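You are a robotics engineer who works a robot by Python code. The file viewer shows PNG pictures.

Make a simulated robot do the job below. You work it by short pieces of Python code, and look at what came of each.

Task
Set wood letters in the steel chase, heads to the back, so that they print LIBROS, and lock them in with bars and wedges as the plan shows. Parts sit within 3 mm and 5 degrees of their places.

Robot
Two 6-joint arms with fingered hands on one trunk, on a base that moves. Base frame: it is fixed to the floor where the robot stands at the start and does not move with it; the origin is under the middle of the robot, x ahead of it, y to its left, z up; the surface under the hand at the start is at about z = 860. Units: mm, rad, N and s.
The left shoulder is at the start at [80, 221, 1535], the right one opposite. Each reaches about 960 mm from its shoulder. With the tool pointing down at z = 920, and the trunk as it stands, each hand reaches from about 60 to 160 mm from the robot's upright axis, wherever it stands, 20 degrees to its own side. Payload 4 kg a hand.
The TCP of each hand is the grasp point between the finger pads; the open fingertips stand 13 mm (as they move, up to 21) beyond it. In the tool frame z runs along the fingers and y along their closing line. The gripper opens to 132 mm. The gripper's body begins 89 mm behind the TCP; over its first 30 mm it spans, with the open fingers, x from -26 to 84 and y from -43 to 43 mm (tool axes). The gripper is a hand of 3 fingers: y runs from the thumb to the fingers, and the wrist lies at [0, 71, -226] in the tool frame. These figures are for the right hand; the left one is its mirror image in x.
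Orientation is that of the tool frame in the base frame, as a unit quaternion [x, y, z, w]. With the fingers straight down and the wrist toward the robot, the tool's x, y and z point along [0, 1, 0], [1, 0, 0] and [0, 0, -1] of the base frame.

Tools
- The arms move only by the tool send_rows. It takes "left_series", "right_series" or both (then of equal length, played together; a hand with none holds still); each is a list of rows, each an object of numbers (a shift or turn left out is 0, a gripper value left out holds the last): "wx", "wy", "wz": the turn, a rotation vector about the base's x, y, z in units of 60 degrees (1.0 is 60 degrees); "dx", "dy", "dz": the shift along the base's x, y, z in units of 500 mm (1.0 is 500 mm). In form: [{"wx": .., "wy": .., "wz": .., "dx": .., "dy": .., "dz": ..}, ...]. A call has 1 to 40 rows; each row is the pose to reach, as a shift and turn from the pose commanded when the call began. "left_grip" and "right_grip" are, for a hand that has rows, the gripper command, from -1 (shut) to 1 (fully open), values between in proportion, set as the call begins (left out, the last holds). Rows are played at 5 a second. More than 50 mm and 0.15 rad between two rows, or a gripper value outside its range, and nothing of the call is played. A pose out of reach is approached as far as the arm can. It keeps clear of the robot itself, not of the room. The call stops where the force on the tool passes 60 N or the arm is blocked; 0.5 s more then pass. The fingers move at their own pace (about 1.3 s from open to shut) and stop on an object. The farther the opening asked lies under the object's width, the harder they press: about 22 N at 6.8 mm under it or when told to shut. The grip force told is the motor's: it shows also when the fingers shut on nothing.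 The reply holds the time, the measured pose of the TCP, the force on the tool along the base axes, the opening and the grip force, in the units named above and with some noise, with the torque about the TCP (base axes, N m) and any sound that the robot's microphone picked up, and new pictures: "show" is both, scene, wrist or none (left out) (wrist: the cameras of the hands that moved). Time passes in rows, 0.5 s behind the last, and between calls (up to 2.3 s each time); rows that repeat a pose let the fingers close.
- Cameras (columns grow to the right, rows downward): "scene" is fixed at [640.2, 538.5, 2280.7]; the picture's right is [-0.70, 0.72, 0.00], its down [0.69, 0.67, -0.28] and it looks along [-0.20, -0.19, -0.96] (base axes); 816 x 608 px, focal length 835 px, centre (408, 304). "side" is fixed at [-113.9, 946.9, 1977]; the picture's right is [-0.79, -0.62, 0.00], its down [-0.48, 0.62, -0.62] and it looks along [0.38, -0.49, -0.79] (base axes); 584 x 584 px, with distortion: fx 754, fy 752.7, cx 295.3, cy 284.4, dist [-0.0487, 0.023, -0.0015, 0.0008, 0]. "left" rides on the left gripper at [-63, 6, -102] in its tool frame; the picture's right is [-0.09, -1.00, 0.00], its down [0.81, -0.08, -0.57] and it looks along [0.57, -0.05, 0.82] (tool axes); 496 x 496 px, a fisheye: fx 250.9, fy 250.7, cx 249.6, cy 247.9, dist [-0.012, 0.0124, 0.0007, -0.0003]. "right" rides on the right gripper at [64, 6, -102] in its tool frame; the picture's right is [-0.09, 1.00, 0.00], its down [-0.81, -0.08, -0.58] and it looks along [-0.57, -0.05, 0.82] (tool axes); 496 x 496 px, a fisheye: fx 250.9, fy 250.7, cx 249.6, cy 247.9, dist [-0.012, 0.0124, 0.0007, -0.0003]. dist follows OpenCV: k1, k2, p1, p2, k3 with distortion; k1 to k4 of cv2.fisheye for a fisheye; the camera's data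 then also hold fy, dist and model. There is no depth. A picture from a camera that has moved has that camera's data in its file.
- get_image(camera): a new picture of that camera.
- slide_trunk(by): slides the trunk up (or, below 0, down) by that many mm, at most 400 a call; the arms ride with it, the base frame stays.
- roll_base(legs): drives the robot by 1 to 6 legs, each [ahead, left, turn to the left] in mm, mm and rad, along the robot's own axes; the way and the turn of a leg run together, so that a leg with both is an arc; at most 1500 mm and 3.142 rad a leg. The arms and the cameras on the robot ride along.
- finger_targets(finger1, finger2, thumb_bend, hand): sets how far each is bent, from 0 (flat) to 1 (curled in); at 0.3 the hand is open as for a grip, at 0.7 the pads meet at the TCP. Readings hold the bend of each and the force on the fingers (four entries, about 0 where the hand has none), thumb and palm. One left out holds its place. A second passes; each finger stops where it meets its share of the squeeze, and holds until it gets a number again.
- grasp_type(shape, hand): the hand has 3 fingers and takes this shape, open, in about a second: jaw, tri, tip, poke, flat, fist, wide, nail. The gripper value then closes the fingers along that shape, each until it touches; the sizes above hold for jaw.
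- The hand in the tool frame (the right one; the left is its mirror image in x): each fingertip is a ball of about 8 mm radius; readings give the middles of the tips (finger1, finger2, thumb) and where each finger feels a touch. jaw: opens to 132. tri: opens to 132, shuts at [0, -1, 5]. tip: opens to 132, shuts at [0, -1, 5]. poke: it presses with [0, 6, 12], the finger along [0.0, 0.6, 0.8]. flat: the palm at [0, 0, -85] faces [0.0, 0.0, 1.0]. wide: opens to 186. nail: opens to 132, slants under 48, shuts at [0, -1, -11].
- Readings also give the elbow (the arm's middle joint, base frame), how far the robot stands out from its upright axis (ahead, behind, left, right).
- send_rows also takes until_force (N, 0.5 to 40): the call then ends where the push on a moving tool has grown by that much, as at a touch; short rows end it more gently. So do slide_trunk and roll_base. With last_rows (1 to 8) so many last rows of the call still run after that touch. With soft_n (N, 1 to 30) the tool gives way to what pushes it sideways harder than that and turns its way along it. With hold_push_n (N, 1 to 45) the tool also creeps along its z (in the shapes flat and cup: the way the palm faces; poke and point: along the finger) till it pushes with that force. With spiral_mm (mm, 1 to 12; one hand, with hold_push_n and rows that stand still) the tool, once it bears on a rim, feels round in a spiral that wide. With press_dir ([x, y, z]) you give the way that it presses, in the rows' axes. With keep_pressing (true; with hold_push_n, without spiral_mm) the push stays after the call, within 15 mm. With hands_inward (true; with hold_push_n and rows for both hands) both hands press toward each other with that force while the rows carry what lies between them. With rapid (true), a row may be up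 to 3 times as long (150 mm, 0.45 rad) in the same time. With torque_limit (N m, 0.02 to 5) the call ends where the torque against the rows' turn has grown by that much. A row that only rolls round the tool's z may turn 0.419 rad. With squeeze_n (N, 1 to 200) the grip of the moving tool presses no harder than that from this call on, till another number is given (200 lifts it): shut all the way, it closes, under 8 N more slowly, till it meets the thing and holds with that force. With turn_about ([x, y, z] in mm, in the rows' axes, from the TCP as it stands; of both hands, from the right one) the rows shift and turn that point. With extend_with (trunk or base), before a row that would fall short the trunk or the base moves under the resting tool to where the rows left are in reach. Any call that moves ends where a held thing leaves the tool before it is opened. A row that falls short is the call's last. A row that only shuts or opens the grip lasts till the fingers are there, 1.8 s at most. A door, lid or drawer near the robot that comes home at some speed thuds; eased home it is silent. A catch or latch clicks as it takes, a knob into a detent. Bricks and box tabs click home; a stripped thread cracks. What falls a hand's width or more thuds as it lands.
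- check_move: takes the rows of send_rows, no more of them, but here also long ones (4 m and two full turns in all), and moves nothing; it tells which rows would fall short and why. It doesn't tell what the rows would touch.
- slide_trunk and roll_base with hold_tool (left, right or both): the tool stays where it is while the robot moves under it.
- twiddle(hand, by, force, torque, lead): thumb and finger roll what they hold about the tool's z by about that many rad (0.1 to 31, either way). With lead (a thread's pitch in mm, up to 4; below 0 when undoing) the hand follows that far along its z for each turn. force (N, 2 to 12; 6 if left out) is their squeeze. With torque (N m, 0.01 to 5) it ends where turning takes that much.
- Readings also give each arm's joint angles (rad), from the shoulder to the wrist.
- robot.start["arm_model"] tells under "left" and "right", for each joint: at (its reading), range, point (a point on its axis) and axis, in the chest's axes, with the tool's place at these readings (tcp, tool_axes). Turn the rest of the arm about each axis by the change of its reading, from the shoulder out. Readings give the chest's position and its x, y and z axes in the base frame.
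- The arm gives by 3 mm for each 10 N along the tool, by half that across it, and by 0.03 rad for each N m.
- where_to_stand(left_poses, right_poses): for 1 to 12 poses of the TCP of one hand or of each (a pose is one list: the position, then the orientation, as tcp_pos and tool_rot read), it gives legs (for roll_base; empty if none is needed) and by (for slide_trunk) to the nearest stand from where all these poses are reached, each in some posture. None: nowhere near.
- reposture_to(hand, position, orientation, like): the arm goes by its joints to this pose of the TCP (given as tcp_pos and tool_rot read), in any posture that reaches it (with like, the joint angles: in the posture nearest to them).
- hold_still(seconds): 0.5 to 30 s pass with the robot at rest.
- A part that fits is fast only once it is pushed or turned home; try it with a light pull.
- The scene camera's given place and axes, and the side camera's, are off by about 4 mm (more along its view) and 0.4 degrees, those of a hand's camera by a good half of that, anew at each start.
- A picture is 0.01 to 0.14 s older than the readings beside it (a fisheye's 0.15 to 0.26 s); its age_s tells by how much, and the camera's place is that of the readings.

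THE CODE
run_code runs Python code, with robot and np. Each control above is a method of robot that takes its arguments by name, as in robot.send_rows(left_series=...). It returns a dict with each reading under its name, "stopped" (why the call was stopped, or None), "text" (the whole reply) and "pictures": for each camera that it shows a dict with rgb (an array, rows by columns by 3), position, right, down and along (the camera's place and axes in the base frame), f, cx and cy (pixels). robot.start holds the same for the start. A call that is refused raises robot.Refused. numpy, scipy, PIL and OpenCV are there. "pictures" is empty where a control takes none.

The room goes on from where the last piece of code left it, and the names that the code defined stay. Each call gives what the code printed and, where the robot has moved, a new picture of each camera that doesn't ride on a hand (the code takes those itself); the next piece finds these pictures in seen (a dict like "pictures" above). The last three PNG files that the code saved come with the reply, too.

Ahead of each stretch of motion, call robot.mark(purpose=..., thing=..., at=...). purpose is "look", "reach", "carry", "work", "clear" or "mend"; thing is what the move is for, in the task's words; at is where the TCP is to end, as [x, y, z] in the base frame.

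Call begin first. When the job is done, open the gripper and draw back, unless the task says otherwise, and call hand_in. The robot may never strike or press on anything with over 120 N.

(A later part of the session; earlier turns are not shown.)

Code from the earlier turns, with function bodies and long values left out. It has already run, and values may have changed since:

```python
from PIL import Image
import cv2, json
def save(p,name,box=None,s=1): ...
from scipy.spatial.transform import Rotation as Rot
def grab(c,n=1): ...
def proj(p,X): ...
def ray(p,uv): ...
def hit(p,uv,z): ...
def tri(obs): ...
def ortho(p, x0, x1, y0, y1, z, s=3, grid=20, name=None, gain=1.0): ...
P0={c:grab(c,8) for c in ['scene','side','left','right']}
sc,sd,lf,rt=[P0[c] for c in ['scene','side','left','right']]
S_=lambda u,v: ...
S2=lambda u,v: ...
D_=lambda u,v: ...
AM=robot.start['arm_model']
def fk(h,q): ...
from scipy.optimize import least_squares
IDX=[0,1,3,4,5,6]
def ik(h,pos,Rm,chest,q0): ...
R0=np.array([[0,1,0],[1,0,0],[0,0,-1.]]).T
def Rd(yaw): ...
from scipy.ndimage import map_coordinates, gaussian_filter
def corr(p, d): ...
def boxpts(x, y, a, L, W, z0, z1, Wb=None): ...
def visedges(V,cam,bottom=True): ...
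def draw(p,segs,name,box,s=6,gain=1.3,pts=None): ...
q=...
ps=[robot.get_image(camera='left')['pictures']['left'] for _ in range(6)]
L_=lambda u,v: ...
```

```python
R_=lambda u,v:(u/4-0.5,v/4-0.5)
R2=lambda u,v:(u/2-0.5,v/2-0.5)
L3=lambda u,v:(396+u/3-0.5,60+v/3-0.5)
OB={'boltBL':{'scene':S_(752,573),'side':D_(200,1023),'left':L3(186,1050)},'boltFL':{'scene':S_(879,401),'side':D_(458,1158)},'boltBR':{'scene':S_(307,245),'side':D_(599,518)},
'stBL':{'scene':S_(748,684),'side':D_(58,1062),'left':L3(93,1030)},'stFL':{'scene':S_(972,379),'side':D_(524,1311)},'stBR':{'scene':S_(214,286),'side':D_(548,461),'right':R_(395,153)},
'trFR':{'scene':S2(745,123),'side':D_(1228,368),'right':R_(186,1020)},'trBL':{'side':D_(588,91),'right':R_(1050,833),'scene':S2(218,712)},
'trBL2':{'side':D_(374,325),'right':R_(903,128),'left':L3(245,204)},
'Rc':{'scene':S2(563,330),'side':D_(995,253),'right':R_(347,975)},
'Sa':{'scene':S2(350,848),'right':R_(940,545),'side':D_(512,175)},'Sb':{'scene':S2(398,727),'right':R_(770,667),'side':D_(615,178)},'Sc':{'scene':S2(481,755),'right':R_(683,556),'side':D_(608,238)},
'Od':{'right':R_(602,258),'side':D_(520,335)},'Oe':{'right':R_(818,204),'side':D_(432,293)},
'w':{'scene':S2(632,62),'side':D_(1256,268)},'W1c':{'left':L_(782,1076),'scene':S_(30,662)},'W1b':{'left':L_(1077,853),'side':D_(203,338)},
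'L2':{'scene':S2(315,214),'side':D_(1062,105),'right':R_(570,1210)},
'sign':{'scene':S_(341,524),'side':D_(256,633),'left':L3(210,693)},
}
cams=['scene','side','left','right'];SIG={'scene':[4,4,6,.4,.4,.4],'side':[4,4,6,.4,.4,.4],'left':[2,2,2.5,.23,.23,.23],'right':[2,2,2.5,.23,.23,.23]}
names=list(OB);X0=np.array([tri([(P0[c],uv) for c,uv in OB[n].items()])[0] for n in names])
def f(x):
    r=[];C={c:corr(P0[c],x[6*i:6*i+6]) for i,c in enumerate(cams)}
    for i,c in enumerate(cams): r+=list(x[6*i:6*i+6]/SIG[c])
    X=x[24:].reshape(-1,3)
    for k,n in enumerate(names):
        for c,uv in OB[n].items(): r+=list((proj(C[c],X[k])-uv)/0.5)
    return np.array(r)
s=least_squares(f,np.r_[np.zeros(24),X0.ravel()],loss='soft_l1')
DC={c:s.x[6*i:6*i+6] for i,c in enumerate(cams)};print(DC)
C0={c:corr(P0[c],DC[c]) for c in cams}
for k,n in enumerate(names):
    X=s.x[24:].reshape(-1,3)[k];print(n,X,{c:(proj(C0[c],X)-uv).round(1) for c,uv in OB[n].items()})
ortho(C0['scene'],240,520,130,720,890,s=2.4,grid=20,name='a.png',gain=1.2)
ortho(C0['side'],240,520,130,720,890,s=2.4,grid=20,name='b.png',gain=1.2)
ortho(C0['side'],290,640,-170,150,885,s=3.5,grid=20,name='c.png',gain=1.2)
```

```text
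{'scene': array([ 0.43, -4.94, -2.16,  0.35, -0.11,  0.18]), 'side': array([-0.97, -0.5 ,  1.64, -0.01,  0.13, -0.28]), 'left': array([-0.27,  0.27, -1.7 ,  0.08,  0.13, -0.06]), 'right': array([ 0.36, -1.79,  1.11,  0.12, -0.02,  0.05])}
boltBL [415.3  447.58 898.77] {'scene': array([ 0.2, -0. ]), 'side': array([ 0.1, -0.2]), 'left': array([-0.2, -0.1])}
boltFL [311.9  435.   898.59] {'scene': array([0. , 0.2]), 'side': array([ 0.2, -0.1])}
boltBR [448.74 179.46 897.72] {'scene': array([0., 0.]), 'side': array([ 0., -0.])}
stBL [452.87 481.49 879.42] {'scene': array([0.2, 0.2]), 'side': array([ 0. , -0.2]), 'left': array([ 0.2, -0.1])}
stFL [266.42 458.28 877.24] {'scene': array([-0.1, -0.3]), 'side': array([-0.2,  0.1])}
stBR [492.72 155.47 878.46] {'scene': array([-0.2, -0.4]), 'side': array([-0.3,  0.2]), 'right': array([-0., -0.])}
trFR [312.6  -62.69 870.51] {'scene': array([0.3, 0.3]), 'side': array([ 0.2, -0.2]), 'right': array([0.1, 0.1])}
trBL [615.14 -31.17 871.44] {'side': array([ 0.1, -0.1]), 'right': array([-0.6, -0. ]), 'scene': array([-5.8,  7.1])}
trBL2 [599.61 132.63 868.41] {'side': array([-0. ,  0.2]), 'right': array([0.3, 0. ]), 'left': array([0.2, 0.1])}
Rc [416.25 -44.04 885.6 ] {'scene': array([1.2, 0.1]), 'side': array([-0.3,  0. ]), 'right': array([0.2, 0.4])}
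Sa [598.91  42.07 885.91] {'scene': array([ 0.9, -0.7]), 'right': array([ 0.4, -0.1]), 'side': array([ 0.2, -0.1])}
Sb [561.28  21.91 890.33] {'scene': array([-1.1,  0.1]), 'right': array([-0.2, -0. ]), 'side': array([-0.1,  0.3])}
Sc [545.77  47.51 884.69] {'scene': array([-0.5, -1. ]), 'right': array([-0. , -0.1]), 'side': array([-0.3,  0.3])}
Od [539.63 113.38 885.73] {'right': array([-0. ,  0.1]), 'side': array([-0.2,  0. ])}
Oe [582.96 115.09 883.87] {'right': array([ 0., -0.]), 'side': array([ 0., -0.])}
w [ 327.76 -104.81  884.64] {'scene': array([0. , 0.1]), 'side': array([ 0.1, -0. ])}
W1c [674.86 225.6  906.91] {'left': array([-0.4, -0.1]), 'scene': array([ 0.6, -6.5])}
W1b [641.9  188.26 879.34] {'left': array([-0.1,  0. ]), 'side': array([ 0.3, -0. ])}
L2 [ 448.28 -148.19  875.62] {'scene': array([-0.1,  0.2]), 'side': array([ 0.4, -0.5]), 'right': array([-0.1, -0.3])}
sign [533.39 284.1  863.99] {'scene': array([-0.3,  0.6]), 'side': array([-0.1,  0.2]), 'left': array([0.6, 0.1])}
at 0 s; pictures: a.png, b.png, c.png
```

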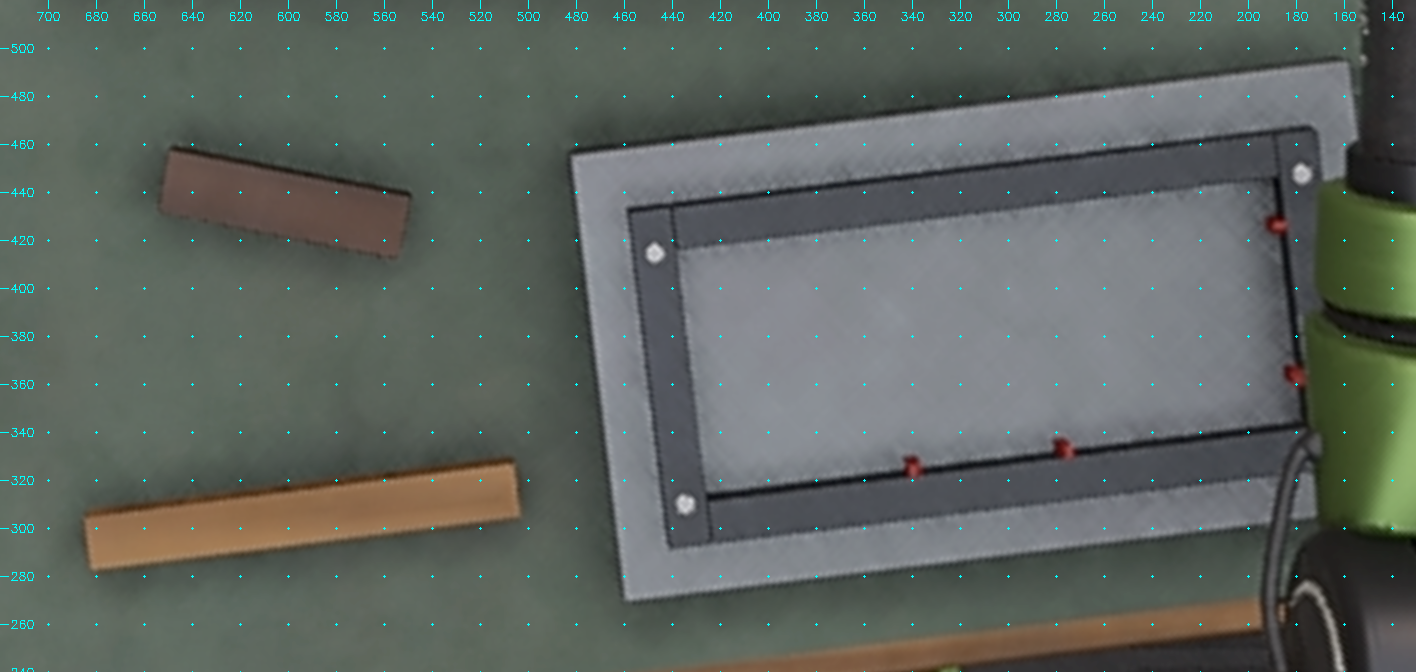

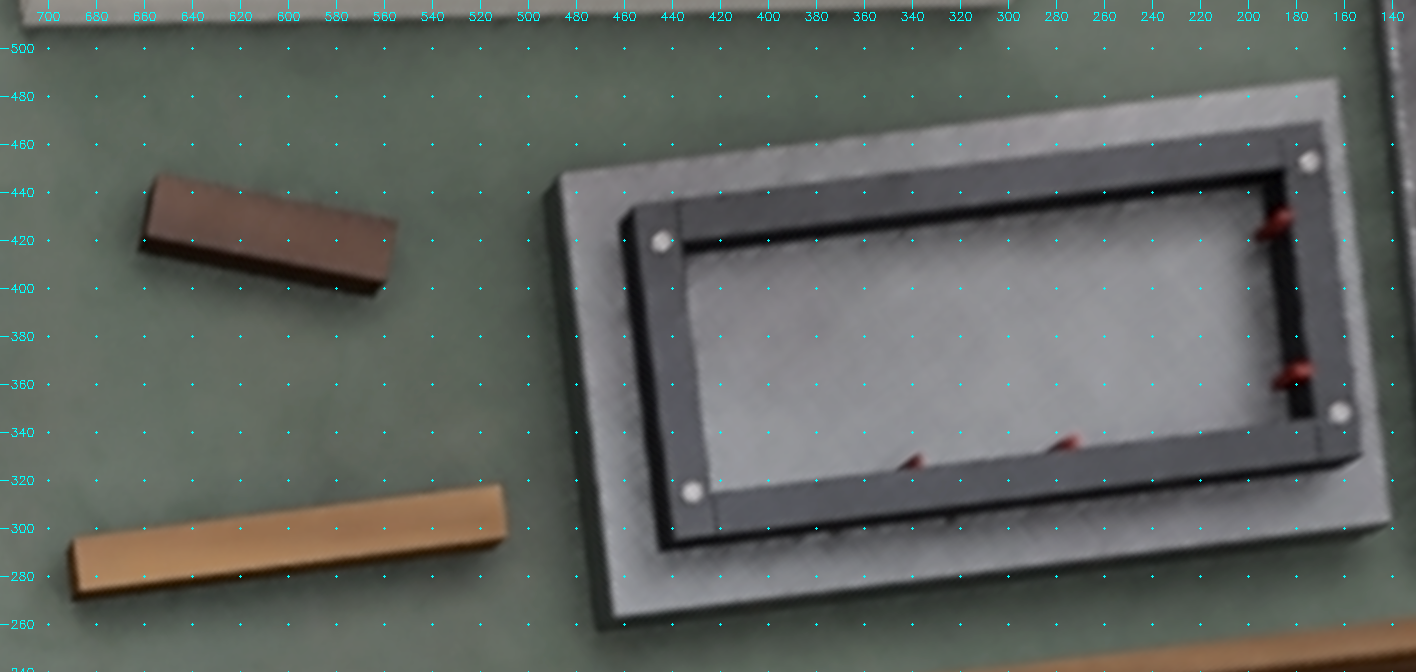

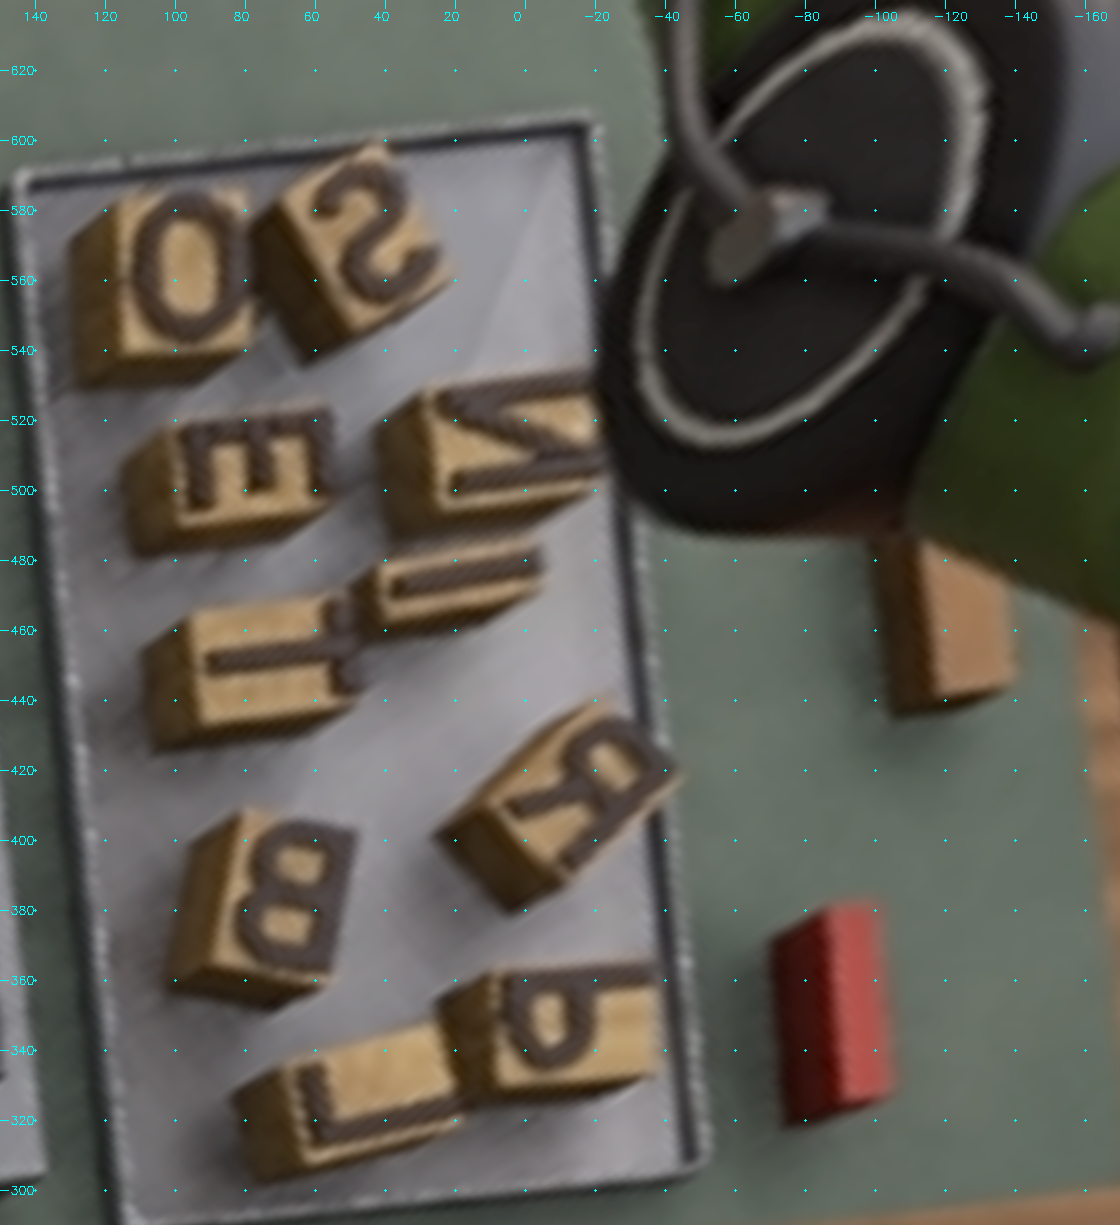

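```python
M=dict(zt=860.,hs=18.,hc=15.,hb=17.,hl=22.,hw=22.,tray=2.,
 cx=381.,cy=307.,ca=6.8,CW=250.,CH=105.,ct=18.,sm=20.,
 DL=101.,DW=26.,LL=179.,LW=22.,WL=55.5,WT=13.5,WB=9.,LH=45.,
 D1x=776.5,D1y=162.5,D1a=106.3,D2x=430.,D2y=603.,D2a=79.,L1x=301.,L1y=596.,L1a=97.,L2x=538.,L2y=-124.,L2a=7.,
 W1x=664.5,W1y=208.5,W1a=56.5,W2x=355.,W2y=-96.,W2a=4.)
LET={'S':(571.5,43,28,30),'O':(561.5,95.5,2,36),'R':(414.5,-16,-44,32),'B':(384,67,-10,32),'I':(475,18,-81,14),'L':(328,40,-77,28),
     'E':(508,77,-84,28),'N':(515,2,-83,34),'T':(452,71,-84,32),'P':(348,-15,92,30)}
for k,v in LET.items():
    M[k+'x'],M[k+'y'],M[k+'a'],M[k+'w']=map(float,v);M[k+'z']=0.   # z: 0 = tray, 1 = chase
for k in ['D1','D2','L1','L2','W1','W2']: M[k+'z']=0.
def cpt(M,u,v,z=0.):
    # chase coords: u to the right from the left wall, v to the FRONT from the back wall
    a=np.radians(M['ca']);ev=np.array([np.cos(a),np.sin(a)]);eu=np.array([np.sin(a),-np.cos(a)])
    return np.r_[np.array([M['cx'],M['cy']])+eu*(u-M['CW']/2)+ev*(M['CH']/2-v),z]
def cuv(M,X):
    a=np.radians(M['ca']);ev=np.array([np.cos(a),np.sin(a)]);eu=np.array([np.sin(a),-np.cos(a)]);d=np.asarray(X)[:2]-[M['cx'],M['cy']]
    return np.array([d@eu+M['CW']/2,M['CH']/2-d@ev])
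def objs(M):
    zt=M['zt'];zs=zt+M['hs'];O={}
    O['stone']=boxpts(M['cx'],M['cy'],M['ca'],M['CH']+2*M['ct']+2*M['sm'],M['CW']+2*M['ct']+2*M['sm'],zt,zs)
    O['cout']=boxpts(M['cx'],M['cy'],M['ca'],M['CH']+2*M['ct'],M['CW']+2*M['ct'],zs,zs+M['hc'])
    O['cin']=boxpts(M['cx'],M['cy'],M['ca'],M['CH'],M['CW'],zs,zs+M['hc'])
    for k,L,W,h,Wb in [('D1','DL','DW','hb','DW'),('D2','DL','DW','hb','DW'),('L1','LL','LW','hb','LW'),('L2','LL','LW','hb','LW'),('W1','WL','WT','hw','WB'),('W2','WL','WT','hw','WB')]:
        z=zt+M[k+'z']*M['hs'];O[k]=boxpts(M[k+'x'],M[k+'y'],M[k+'a'],M[L],M[W],z,z+M[h],M[Wb])
    for k in LET:
        z=zt+M['tray']+M[k+'z']*(M['hs']-M['tray']);O[k]=boxpts(M[k+'x'],M[k+'y'],M[k+'a'],M['LH'],M[k+'w'],z,z+M['hl'])
    return O
def walls(M):
    zs=M['zt']+M['hs'];t=M['ct'];o=[]
    for u,v,L,W in [(-t/2,M['CH']/2,M['CH']+2*t,t),(M['CW']+t/2,M['CH']/2,M['CH']+2*t,t),(M['CW']/2,-t/2,t,M['CW']),(M['CW']/2,M['CH']+t/2,t,M['CW'])]:
        c=cpt(M,u,v);o.append(boxpts(c[0],c[1],M['ca'],L,W,zs,zs+M['hc']))
    return o
def planes(V):
    C=V.mean(0);F=[(0,1,2),(4,5,6),(0,1,5),(1,2,6),(2,3,7),(3,0,4)];N=[];D=[]
    for a,b,c in F:
        n=np.cross(V[b]-V[a],V[c]-V[a]);n/=np.linalg.norm(n)
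        if n@(V[a]-C)<0:n=-n
        N.append(n);D.append(n@V[a])
    return np.array(N),np.array(D)
def occluded(X,cam,PL,eps=0.25):
    d=cam-X;out=np.zeros(len(X),bool)
    for N,D in PL:
        a=d@N.T;b=(D-eps)-X@N.T
        with np.errstate(divide='ignore',invalid='ignore'): t=b/a
        lo=np.where(a<0,t,-np.inf).max(1);hi=np.where(a>0,t,np.inf).min(1)
        out|=(np.maximum(lo,0)<np.minimum(hi,1))
    return out
ALLE=[(0,1),(1,2),(2,3),(3,0),(4,5),(5,6),(6,7),(7,4),(0,4),(1,5),(2,6),(3,7)]
def samples(M,p,keys,step=2.0,mask=None,skip=()):
    O=objs(M);PL=[planes(V) for k,V in O.items() if k not in('cout','cin') and k not in skip]+[planes(V) for V in walls(M)]
    out=[]
    for k in keys:
        V=O[k]
        for i,j in ALLE:
            a,b=proj(p,V[i]),proj(p,V[j]);l=np.linalg.norm(a-b)
            if l<5: continue
            n=int(min(l,160)/step);t=np.linspace(min(.3,2.5/l),1-min(.3,2.5/l),max(n,2))
            X=V[i]+(V[j]-V[i])*t[:,None];ok=~occluded(X,p['position'],PL)
            if i>=4 and k!='cin': # bottom edge: the face must be seen wide enough
                Xt=V[i-4]+(V[j-4]-V[i-4])*t[:,None];e=(b-a)/l;dd=proj(p,Xt)-proj(p,X);ok&=np.abs(dd[:,0]*e[1]-dd[:,1]*e[0])>2.5
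                ok&=~occluded(X+[0,0,2.],p['position'],PL)
            if j==i+4: ok&=~occluded(X,p['position'],PL,0.02)
            uv=proj(p,X);H,W=p['rgb'].shape[:2]
            ok&=(uv[:,0]>5)&(uv[:,0]<W-6)&(uv[:,1]>5)&(uv[:,1]<H-6)
            if p.get('model')=='fisheye': ok&=np.hypot(uv[:,0]-248,uv[:,1]-248)<275
            if mask is not None: ok&=~mask[np.clip(uv[:,1].astype(int),0,H-1),np.clip(uv[:,0].astype(int),0,W-1)]
            out+=[(k,i,j,tt) for tt in t[ok]]
    return out
def spts(O,S):
    A=np.array([O[k][i] for k,i,j,t in S]);B=np.array([O[k][j] for k,i,j,t in S]);t=np.array([s[3] for s in S])[:,None]
    return A+(B-A)*t,(B-A)/np.linalg.norm(B-A,axis=1)[:,None]
def search(p,X,T,rng=2.5,thr=5):
    uv=proj(p,X);e=proj(p,X+T*0.5)-uv;e/=np.linalg.norm(e,axis=1)[:,None];n=np.stack([-e[:,1],e[:,0]],1)
    o=np.arange(-rng-1,rng+1.01,0.25);im=p['rgb'].astype(float)
    prof=0
    for sh in(-0.7,0,0.7):
        Q=uv[:,None,:]+n[:,None,:]*o[None,:,None]+e[:,None,:]*sh
        prof=prof+np.stack([map_coordinates(im[...,c],[Q[...,1],Q[...,0]],order=1,mode='nearest') for c in range(3)],-1)/3
    g=np.linalg.norm(prof[:,4:]-prof[:,:-4],axis=2);oo=o[2:-2]
    g=gaussian_filter(g,(0,1.2))
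    pk=np.zeros_like(g,bool);pk[:,1:-1]=(g[:,1:-1]>=g[:,:-2])&(g[:,1:-1]>g[:,2:])
    scv=np.where(pk&(g>thr),np.minimum(g,25)*np.exp(-0.5*(oo/(rng*0.55))**2),0);k=np.clip(scv.argmax(1),1,len(oo)-2);r=np.arange(len(k))
    ok=scv[r,k]>0;den=g[r,k-1]-2*g[r,k]+g[r,k+1];dl=np.where(den<0,0.5*(g[r,k-1]-g[r,k+1])/np.minimum(den,-1e-9),0)
    return uv+n*(oo[k]+0.25*dl)[:,None],n,ok
def fit(M,DC,views,free,freec,rngs=(3,2,1.5),prior=None,verbose=True,sig=0.4):
    # views: list of (picture, camera name, keys, mask[, overrides])
    M=dict(M);DC={k:np.array(v) for k,v in DC.items()};prior=prior or {}
    for rng in rngs:
        data=[]
        for vw in views:
            p,c,keys,mask=vw[:4];ov=vw[4] if len(vw)>4 else {}
            q=corr(p,DC[c]);Mv={**M,**ov};S=samples(Mv,q,keys,mask=mask)
            if not S: continue
            X,T=spts(objs(Mv),S);m,n,ok=search(q,X,T,rng);S=[s for s,o in zip(S,ok) if o]
            if not S: continue
            kl=sorted(set(s[0] for s in S));ia=np.array([kl.index(s[0])*8+s[1] for s in S]);ib=np.array([kl.index(s[0])*8+s[2] for s in S]);t=np.array([s[3] for s in S])[:,None]
            data.append((p,c,kl,ia,ib,t,m[ok],n[ok],ov))
        def unpack(x):
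            M2=dict(M);M2.update(zip(free,x[:len(free)]));D2=dict(DC)
            for i,c in enumerate(freec): D2[c]=x[len(free)+6*i:len(free)+6*i+6]
            return M2,D2
        def f(x):
            M2,D2=unpack(x);O0=objs(M2);r=[]
            for p,c,kl,ia,ib,t,m,n,ov in data:
                O=objs({**M2,**ov}) if ov else O0
                V=np.concatenate([O[k] for k in kl]);X=V[ia]+(V[ib]-V[ia])*t
                r.append(((proj(corr(p,D2[c]),X)-m)*n).sum(1)/sig)
            r+=[2*D2[c]/SIG[c] for c in freec]
            r.append(np.array([2*(M2[k]-v[0])/v[1] for k,v in prior.items()]+[0.]))
            r.append((x-x0)*0.02)
            return np.concatenate(r)
        x0=np.r_[[M[k] for k in free],np.concatenate([DC[c] for c in freec]) if freec else []]
        s=least_squares(f,x0,loss='soft_l1',max_nfev=25,x_scale='jac');M,DC=unpack(s.x)
    if verbose:
        i=0
        for d in data: n=len(d[3]);print(d[1],n,'med|r| px %.2f'%(np.median(np.abs(s.fun[i:i+n]))*sig),end='; ');i+=n
        print();print({k:round(float(M[k]),2) for k in free});print({c:DC[c] for c in freec})
    return M,DC
def show(M,DC,p,c,keys,name,box,s=5,mask=None,gain=1.3):
    q=corr(p,DC[c]);S=samples(M,q,keys,step=1.0,mask=mask);X,T=spts(objs(M),S)
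    im=draw(q,[],None,box,s,gain)
    for uv in proj(q,X):
        w=(uv+0.5-np.array(box[:2]))*s-0.5;cv2.circle(im,(int(round(w[0])),int(round(w[1]))),1,(0,255,0),-1)
    Image.fromarray(im).save(name)
def pmask(shape,polys):
    m=np.zeros(shape[:2],np.uint8)
    for pl in polys: cv2.fillPoly(m,[np.array(pl,np.int32)],1)
    return m>0
mk={'scene':pmask(sc['rgb'].shape,[[(430,150),(470,190),(400,275),(365,295),(335,312),(275,375),(260,415),(225,500),(160,500),(160,380),(235,335),(298,275),(316,250),(345,200)],[(130,240),(190,246),(232,260),(210,330),(130,350)]]),
 'side':pmask(sd['rgb'].shape,[[(150,20),(584,0),(584,120),(380,160),(365,178),(340,178),(310,155),(220,140),(218,190),(200,190)],[(0,240),(168,130),(243,268),(80,425),(0,380)]]),
 'left':pmask(lf['rgb'].shape,[[(362,225),(400,222),(432,290),(425,410),(496,440),(496,496),(0,496),(30,420),(50,240),(90,180),(128,180),(160,410),(315,410)]]),
 'right':pmask(rt['rgb'].shape,[[(100,230),(136,230),(136,330),(180,425),(335,420),(370,190),(400,186),(452,250),(460,496),(60,496),(66,295)]])}
import time;t0=time.time()
KV={'scene':['stone','cout','cin','D2','L1','L2','W2','S','R','I','N','P'],'side':['stone','cout','cin','D2','L1','W2','W1']+list(LET),'left':['stone','cout','D1','W1'],'right':['stone','L2','W2','D1']+list(LET)}
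V0=[(P0[c],c,KV[c],mk[c]) for c in cams]
free=[k for k in M if not (k.endswith('z') and k!='zt')]
M1,DC1=fit(M,DC,V0,free,cams,rngs=(3,2,1.5),prior={'zt':(860,3)})
print(time.time()-t0)
show(M1,DC1,sd,'side',KV['side'],'a.png',(190,140,450,410),5,mk['side'])
show(M1,DC1,rt,'right',KV['right'],'b.png',(0,0,300,320),4,mk['right'])
show(M1,DC1,sc,'scene',KV['scene'],'c.png',(180,160,640,530),3,mk['scene'])
```

```text
scene 1227 med|r| px 0.13; side 1826 med|r| px 0.27; left 431 med|r| px 0.19; right 1374 med|r| px 0.20; 
{'zt': 860.85, 'hs': 20.13, 'hc': 15.45, 'hb': 15.28, 'hl': 19.28, 'hw': 21.68, 'tray': 4.57, 'cx': 382.25, 'cy': 308.37, 'ca': 6.83, 'CW': 250.13, 'CH': 105.93, 'ct': 17.9, 'sm': 23.03, 'DL': 102.8, 'DW': 26.59, 'LL': 181.6, 'LW': 22.44, 'WL': 55.28, 'WT': 13.52, 'WB': 8.82, 'LH': 44.45, 'D1x': 777.67, 'D1y': 162.16, 'D1a': 106.71, 'D2x': 436.0, 'D2y': 603.19, 'D2a': 78.75, 'L1x': 304.26, 'L1y': 596.09, 'L1a': 96.98, 'L2x': 537.33, 'L2y': -125.13, 'L2a': 6.84, 'W1x': 664.9, 'W1y': 208.52, 'W1a': 55.93, 'W2x': 355.47, 'W2y': -95.43, 'W2a': 4.42, 'Sx': 573.87, 'Sy': 45.05, 'Sa': 27.79, 'Sw': 31.81, 'Ox': 563.95, 'Oy': 97.66, 'Oa': 2.37, 'Ow': 35.89, 'Rx': 415.29, 'Ry': -15.16, 'Ra': -46.82, 'Rw': 34.16, 'Bx': 385.7, 'By': 69.09, 'Ba': -10.36, 'Bw': 34.14, 'Ix': 476.71, 'Iy': 19.97, 'Ia': -79.61, 'Iw': 14.22, 'Lx': 328.89, 'Ly': 44.98, 'La': -75.56, 'Lw': 31.22, 'Ex': 508.89, 'Ey': 78.02, 'Ea': -83.27, 'Ew': 29.66, 'Nx': 516.46, 'Ny': 4.79, 'Na': -82.2, 'Nw': 35.51, 'Tx': 453.04, 'Ty': 72.78, 'Ta': -83.43, 'Tw': 32.12, 'Px': 349.45, 'Py': -11.96, 'Pa': 93.41, 'Pw': 33.81}
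{'scene': array([-0.29, -4.76, -0.37,  0.26, -0.07,  0.38]), 'side': array([ 4.83, -2.03, -1.01, -0.04, -0.21,  0.06]), 'left': array([ 0.36,  0.29,  0.13,  0.08, -0.17,  0.  ]), 'right': array([ 1.32, -2.44,  0.35,  0.13,  0.09,  0.25])}
8.92754054069519
at 0 s; pictures: a.png, b.png, c.png
```

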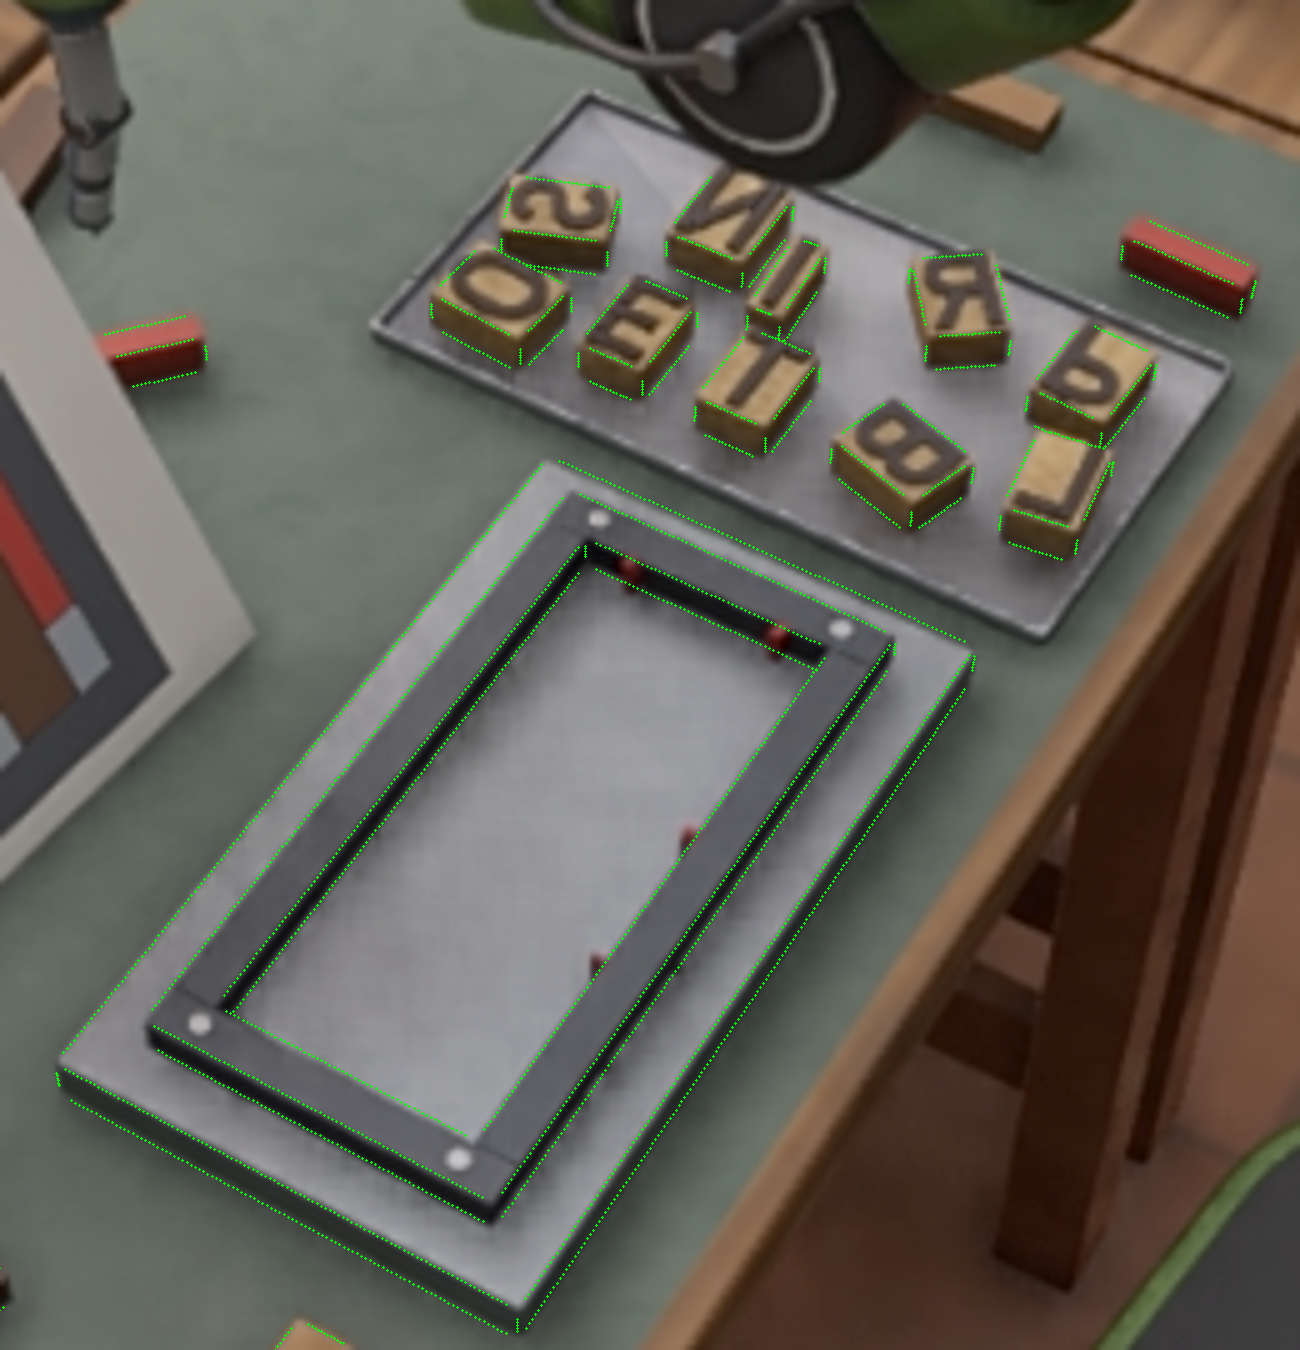

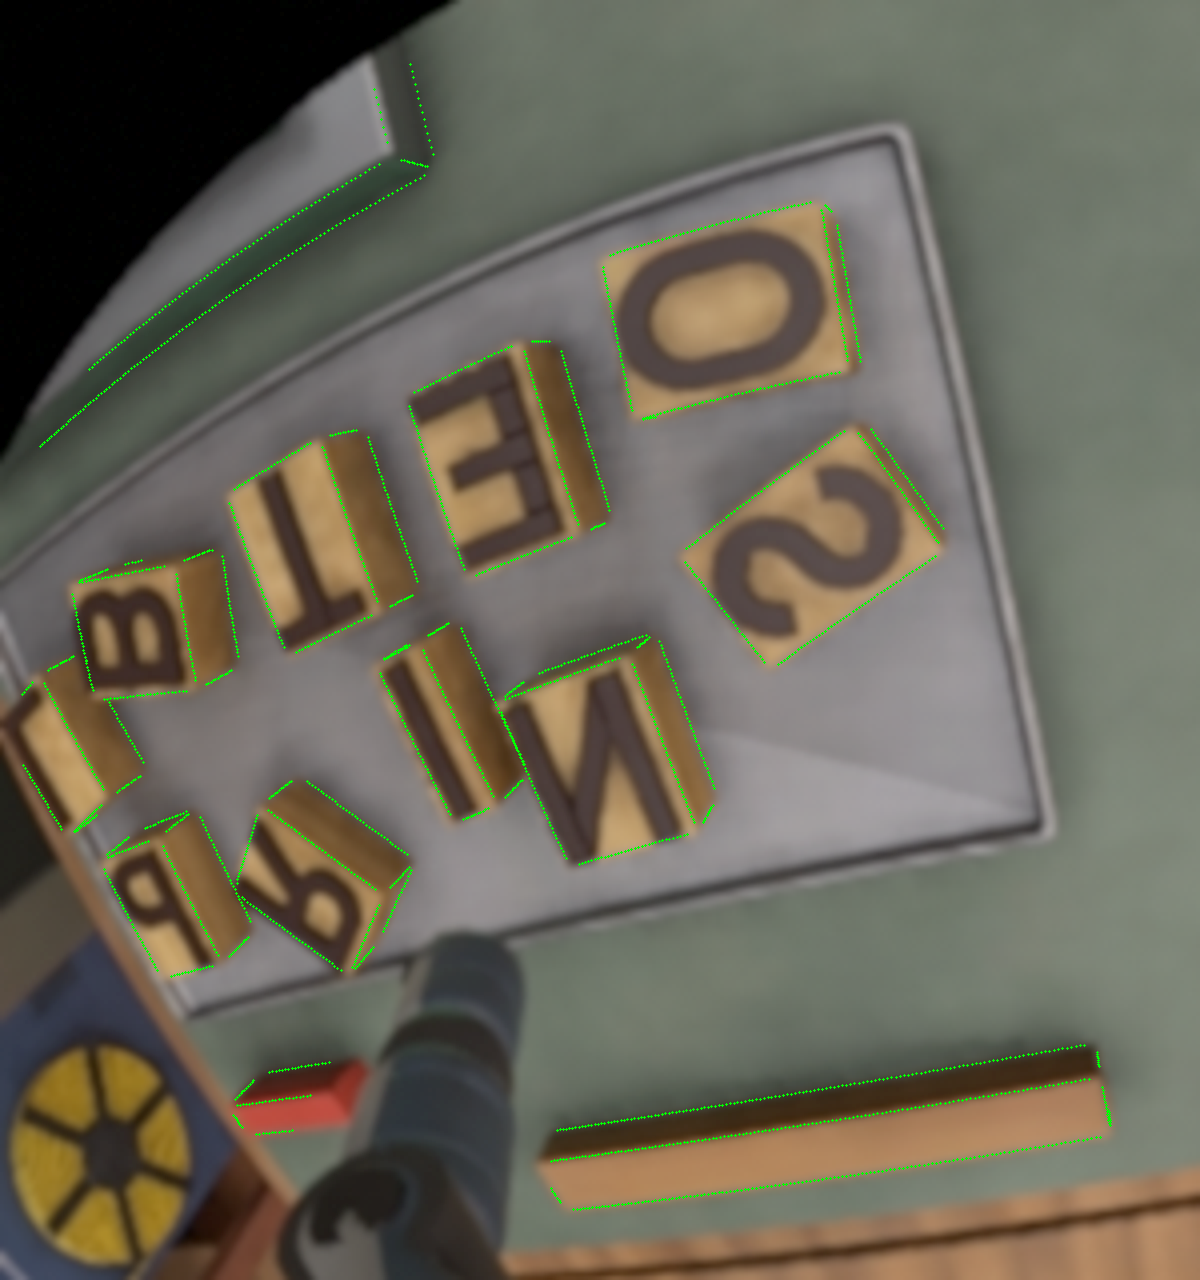

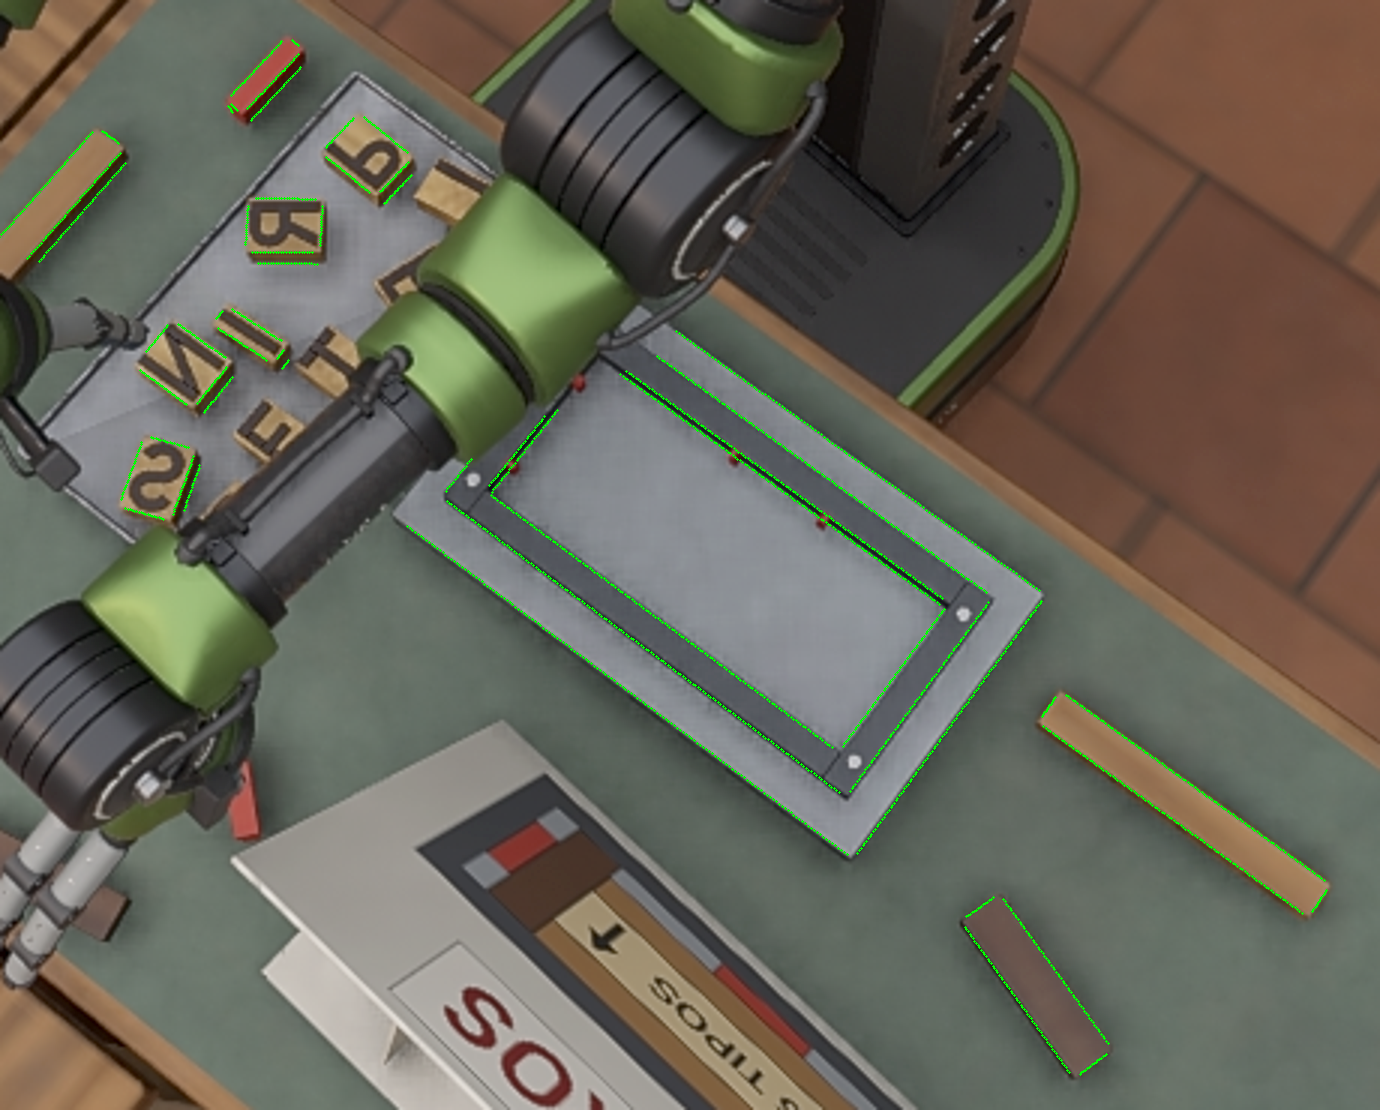

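```python
M,DC=M1,DC1
C0={c:corr(P0[c],DC[c]) for c in cams}
print('sign top R',tri([(C0['scene'],S_(26,687)),(C0['side'],(167.5,131))]))
print('sign bot L',tri([(C0['scene'],S_(997,1141)),(C0['side'],(79.5,422.5))]))
print('bottle base',hit(C0['scene'],(70,100),860),'top',tri([(C0['scene'],(44,69)),(C0['side'],(468,25))]))
print('black',hit(C0['side'],(438,130),860),hit(C0['scene'],(145,131),950))
print('sign2',hit(C0['scene'],(69,223),860),hit(C0['side'],(368,85),860),tri([(C0['right'],(294,354)),(C0['scene'],(69,223))]))
def RT(yaw,t=0.): return Rd(yaw)@Rot.from_euler('x',-t,degrees=True).as_matrix()
def seedq(pos,yaw):
    az=np.degrees(np.arctan2(pos[1]-221,pos[0]-80));rel=yaw-az
    return [np.radians(az),.5,0,1.3,0.6*np.sin(np.radians(rel)),-1.4,-np.radians(rel)*0.95]
q,e=ik('left',np.array([480,221,890]),Rd(90),np.array([6,1,1535]),[0,.5,0,1.3,0,-1.4,0]);print(q,e)
poses={'D2p':((436,603,882),168.75,0),'D2s':((378,395,900),96.8,0),'D2t':((378,410,905),96.8,20),'L1p':((304,596,882),187,0),'L1s':((385,317,900),186.8,0),'L1t':((420,320,905),186.8,-20),
'L2p':((537,-125,882),96.8,0),'L2s':((360,315,900),186.8,0),'L2t':((350,315,905),186.8,20),
'Sp':((574,45,890),-62,0),'Sp+':((574,45,950),-62,0),'Op':((564,98,890),-87.6,0),'Rp':((415,-15,890),-137,0),'Bp':((386,69,890),-100,0),'Bp+':((386,69,950),-100,0),'Ip':((475,30,890),-170,0),'Lp':((329,45,890),-165.6,0),
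'Ss':((383,370,905),-83.2,0),'St':((383,390,905),-83.2,-20),'Ls':((400,222,905),-83.2,0),'Ls+':((400,222,960),-83.2,0),'Lt':((398,240,905),-83.2,-20),
'D1p':((778,162,882),-163.3,0),'D1p+':((778,162,930),-163.3,0),'D1s':((365,208,912),-83.2,0),'W1p':((665,208,885),146,0),'W1s':((336,310,912),186.8,0),'W2p':((355,-95,885),94.4,0),'W2s':((396,191,912),96.8,0)}
for n,(pos,yaw,t) in poses.items():
    out=[]
    for cz in [1585,1560,1535,1485,1435,1400]:
        q,e=ik('left',np.array(pos),RT(yaw,t),np.array([6,1,cz]),seedq(pos,yaw))
        out.append('%5.2f/%4.2f/%5.2f'%(q[5],q[3],q[6]) if e<1 else '        X       ')
    print('%5s'%n,' '.join(out))
```

```text
sign top R (array([ 683.69,  285.63, 1122.84]), [array([-0.2, -1. ]), array([-0.8,  0.3])])
sign bot L (array([527.4 , 705.45, 867.61]), [array([-0.2, -0.6]), array([-0.5,  0.2])])
bottle base [ 491.6  -507.62  860.  ] top (array([ 500.96, -467.73, 1020.78]), [array([0.1, 0.4]), array([ 0.3, -0.2])])
black [ 448.37 -295.02  860.  ] [ 448.49 -297.52  950.  ]
sign2 [ 655.35 -313.01  860.  ] [ 666.32 -333.14  860.  ] (array([ 655.61, -310.52,  864.08]), [array([-0.2,  0. ]), array([-0.1,  0.1])])
[ 0.18  0.07  0.    1.47  0.69 -1.66  1.42] 4.073555740779204e-12
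  D2p         X                X                X                X                X                X       
  D2s -1.82/1.41/ 1.02 -1.88/1.50/ 1.06 -1.94/1.58/ 1.11         X                X                X       
  D2t -1.63/1.56/ 1.14 -1.70/1.64/ 1.17 -1.77/1.72/ 1.19 -1.91/1.86/ 1.24         X                X       
  L1p         X                X                X                X                X                X       
  L1s         X                X                X                X                X                X       
  L1t         X                X                X                X                X                X       
  L2p         X                X                X                X                X                X       
  L2s         X                X                X                X                X                X       
  L2t         X                X                X                X                X                X       
   Sp         X                X        -1.76/0.48/-0.62 -1.99/0.83/-0.72         X                X       
  Sp+ -1.82/0.58/-0.64 -1.93/0.76/-0.69         X                X                X                X       
   Op -1.52/0.65/-1.01 -1.62/0.83/-1.08 -1.70/0.96/-1.13 -1.83/1.16/-1.24 -1.95/1.32/-1.33         X       
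   Rp  1.41/1.30/ 1.67  1.47/1.39/ 1.62  1.53/1.48/ 1.57         X                X                X       
   Bp -1.73/1.41/-1.09 -1.79/1.50/-1.14 -1.86/1.58/-1.18 -1.97/1.74/-1.28         X                X       
  Bp+ -1.88/1.62/-1.20 -1.94/1.69/-1.25 -1.99/1.77/-1.30         X                X                X       
   Ip         X                X                X                X                X                X       
   Lp         X                X                X                X                X                X       
   Ss         X                X                X                X                X                X       
   St  1.49/1.45/ 1.79  1.52/1.54/ 1.72         X                X                X                X       
   Ls -1.69/1.55/-1.24 -1.74/1.64/-1.29 -1.80/1.72/-1.33 -1.91/1.87/-1.43         X                X       
  Ls+ -1.81/1.74/-1.34 -1.87/1.81/-1.39 -1.93/1.88/-1.44         X                X                X       
   Lt  1.84/1.35/ 2.03         X                X                X                X                X       
  D1p         X                X                X                X                X                X       
 D1p+         X                X                X                X                X                X       
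  D1s -1.74/1.65/-1.20 -1.80/1.74/-1.24 -1.86/1.82/-1.29 -1.97/1.96/-1.39         X                X       
  W1p         X                X                X                X                X                X       
  W1s         X                X                X                X                X                X       
  W2p         X                X                X                X                X                X       
  W2s         X                X                X                X                X                X
at 0 s; pictures: none, as the robot has not moved
```

```python
def seedq(pos,yaw):
    az=np.degrees(np.arctan2(pos[1]-221,pos[0]-80));rel=yaw-az
    return [np.radians(az),.4,0,1.3,0.6*np.sin(np.radians(rel)),-1.3,np.radians(rel)*0.92]
for n,(pos,yaw,t) in poses.items():
    out=[]
    for cz in [1585,1560,1535,1485,1435,1400]:
        q,e=ik('left',np.array(pos),RT(yaw,t),np.array([6,1,cz]),seedq(pos,yaw))
        out.append('%5.2f/%4.2f/%5.2f'%(q[5],q[3],q[6]) if e<1 else '        X       ')
    print('%5s'%n,' '.join(out))
print(robot.start['text'])
import inspect
for fn in ['send_rows','check_move','mark','slide_trunk','reposture_to']:
    try: print(fn,inspect.signature(getattr(robot,fn)))
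    except Exception as ex: print(fn,ex)
```

```text
D2p -1.05/0.86/ 1.68 -1.12/1.00/ 1.76 -1.19/1.11/ 1.82 -1.32/1.30/ 1.92 -1.44/1.44/ 2.01 -1.52/1.53/ 2.07
  D2s -1.82/1.41/ 1.02 -1.88/1.50/ 1.06 -1.94/1.58/ 1.11         X                X                X       
  D2t -1.63/1.56/ 1.14 -1.70/1.64/ 1.17 -1.77/1.72/ 1.19 -1.91/1.86/ 1.24         X                X       
  L1p -1.08/1.28/ 1.84 -1.15/1.38/ 1.90 -1.21/1.47/ 1.95 -1.33/1.63/ 2.04 -1.45/1.76/ 2.12 -1.53/1.85/ 2.18
  L1s -0.74/1.73/ 2.78 -0.81/1.82/ 2.81 -0.88/1.90/ 2.83 -1.02/2.05/ 2.86 -1.17/2.19/ 2.89 -1.28/2.27/ 2.91
  L1t -0.35/1.67/ 2.27 -0.41/1.77/ 2.40 -0.46/1.85/ 2.49 -0.59/2.02/ 2.62 -0.72/2.17/ 2.72 -0.82/2.26/ 2.77
  L2p -0.80/0.55/ 1.78 -0.91/0.76/ 1.90 -0.99/0.90/ 1.98 -1.13/1.12/ 2.10 -1.26/1.28/ 2.18 -1.34/1.38/ 2.24
  L2s -0.73/1.77/ 2.73 -0.80/1.86/ 2.76 -0.87/1.94/ 2.78 -1.01/2.09/ 2.82 -1.15/2.23/ 2.85 -1.26/2.32/ 2.88
  L2t -1.14/1.69/ 2.91 -1.21/1.77/ 2.92 -1.28/1.85/ 2.92 -1.43/1.99/ 2.93 -1.58/2.12/ 2.94 -1.68/2.20/ 2.95
   Sp         X                X        -1.76/0.48/-0.62 -1.99/0.83/-0.72         X                X       
  Sp+ -1.82/0.58/-0.64 -1.93/0.76/-0.69         X                X                X                X       
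   Op -1.52/0.65/-1.01 -1.62/0.83/-1.08 -1.70/0.96/-1.13 -1.83/1.16/-1.24 -1.95/1.32/-1.33         X       
   Rp -1.41/1.30/-1.47 -1.47/1.39/-1.53 -1.53/1.48/-1.57 -1.64/1.64/-1.67 -1.75/1.77/-1.76 -1.83/1.85/-1.83
   Bp -1.73/1.41/-1.09 -1.79/1.50/-1.14 -1.86/1.58/-1.18 -1.97/1.74/-1.28         X                X       
  Bp+ -1.88/1.62/-1.20 -1.94/1.69/-1.25 -1.99/1.77/-1.30         X                X                X       
   Ip -0.92/1.36/-2.17 -0.99/1.45/-2.22 -1.05/1.54/-2.26 -1.18/1.69/-2.34 -1.31/1.83/-2.41 -1.40/1.91/-2.45
   Lp -1.12/1.67/-1.84 -1.17/1.75/-1.89 -1.23/1.84/-1.94 -1.35/1.99/-2.03 -1.47/2.13/-2.11 -1.56/2.22/-2.17
   Ss -1.40/1.59/-1.59 -1.45/1.68/-1.64 -1.51/1.76/-1.69 -1.62/1.90/-1.78 -1.73/2.03/-1.88 -1.81/2.11/-1.95
   St -1.49/1.45/-1.35 -1.52/1.54/-1.42 -1.56/1.63/-1.48 -1.63/1.80/-1.61 -1.70/1.94/-1.73 -1.75/2.03/-1.83
   Ls -1.69/1.55/-1.24 -1.74/1.64/-1.29 -1.80/1.72/-1.33 -1.91/1.87/-1.43         X                X       
  Ls+ -1.81/1.74/-1.34 -1.87/1.81/-1.39 -1.93/1.88/-1.44         X                X                X       
   Lt -1.84/1.35/-1.11 -1.89/1.45/-1.18 -1.93/1.54/-1.24         X                X                X       
  D1p         X                X                X                X        -0.73/0.48/-2.51 -0.88/0.70/-2.59
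 D1p+         X                X                X        -0.72/0.46/-2.50 -0.93/0.76/-2.61 -1.03/0.89/-2.65
  D1s -1.74/1.65/-1.20 -1.80/1.74/-1.24 -1.86/1.82/-1.29 -1.97/1.96/-1.39         X                X       
  W1p -0.66/0.57/ 2.05 -0.77/0.77/ 2.17 -0.86/0.92/ 2.25 -1.01/1.13/ 2.35 -1.14/1.29/ 2.43 -1.23/1.38/ 2.47
  W1s -0.75/1.86/ 2.71 -0.81/1.94/ 2.73 -0.88/2.02/ 2.76 -1.02/2.17/ 2.80 -1.17/2.31/ 2.83 -1.28/2.40/ 2.86
  W2p -0.93/1.40/ 2.14 -0.99/1.49/ 2.19 -1.05/1.58/ 2.24 -1.18/1.73/ 2.32 -1.31/1.87/ 2.39 -1.40/1.95/ 2.44
  W2s -1.50/1.64/ 1.50 -1.56/1.73/ 1.54 -1.61/1.81/ 1.59 -1.72/1.95/ 1.69 -1.84/2.08/ 1.79 -1.92/2.16/ 1.86
time: 0.0
left_tcp_pos: [728.2, 221.6, 1003.6]
left_tool_rot: [0.685, 0.685, 0.175, 0.174]
left_wrist_force: [0.1, -0.4, 0.3]
left_wrist_torque: [-0.02, 0.0, 0.0]
left_gripper_width: 131.9
left_grip_force: 0.0
left_shape: jaw
left_bend: [0.3, 0.3, 0.3]
left_finger forces: [0.0, 0.0, 0.0, 0.1, 0.0, 0.1]
left_fingertips: [[-11.9, 73.9, 5.7], [11.7, 74.3, 4.0], [-0.1, -75.6, 4.3]]
left_joint angles: [0.0, 0.641, 0.0, 0.988, 0.0, -1.824, 0.0]
left_elbow: [332.6, 222.1, 1256.8]
right_tcp_pos: [606.1, 7.1, 985.2]
right_tool_rot: [0.707, 0.707, 0.0, 0.0]
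right_wrist_force: [0.4, 0.4, -0.1]
right_wrist_torque: [0.01, 0.01, -0.03]
right_gripper_width: 131.8
right_grip_force: 0.0
right_shape: jaw
right_bend: [0.3, 0.3, 0.3]
right_finger forces: [0.1, 0.1, 0.0, 0.0, 0.0, 0.0]
right_fingertips: [[11.7, 73.6, 5.2], [-11.9, 74.0, 5.0], [0.3, -75.4, 4.1]]
right_joint angles: [-0.368, 0.855, 0.0, 0.52, 0.258, -2.025, 0.403]
right_elbow: [368.5, -112.3, 1319.2]
trunk travel left (down, up): [-788.0, 52.0]
robot x, y, heading: [1.4, 2.2, -0.0]
stands out: [807.0, 290.0, 294.0, 312.0]
chest position: [6.1, 0.9, 1535.2]
chest axes: [[1.0, 0.0, -0.0037], [0.0, 1.0, -0.0007], [0.0037, 0.0007, 1.0]]
send_rows (**given)
check_move (**given)
mark (**given)
slide_trunk (**given)
reposture_to (**given)
at 0 s; pictures: none, as the robot has not moved
```

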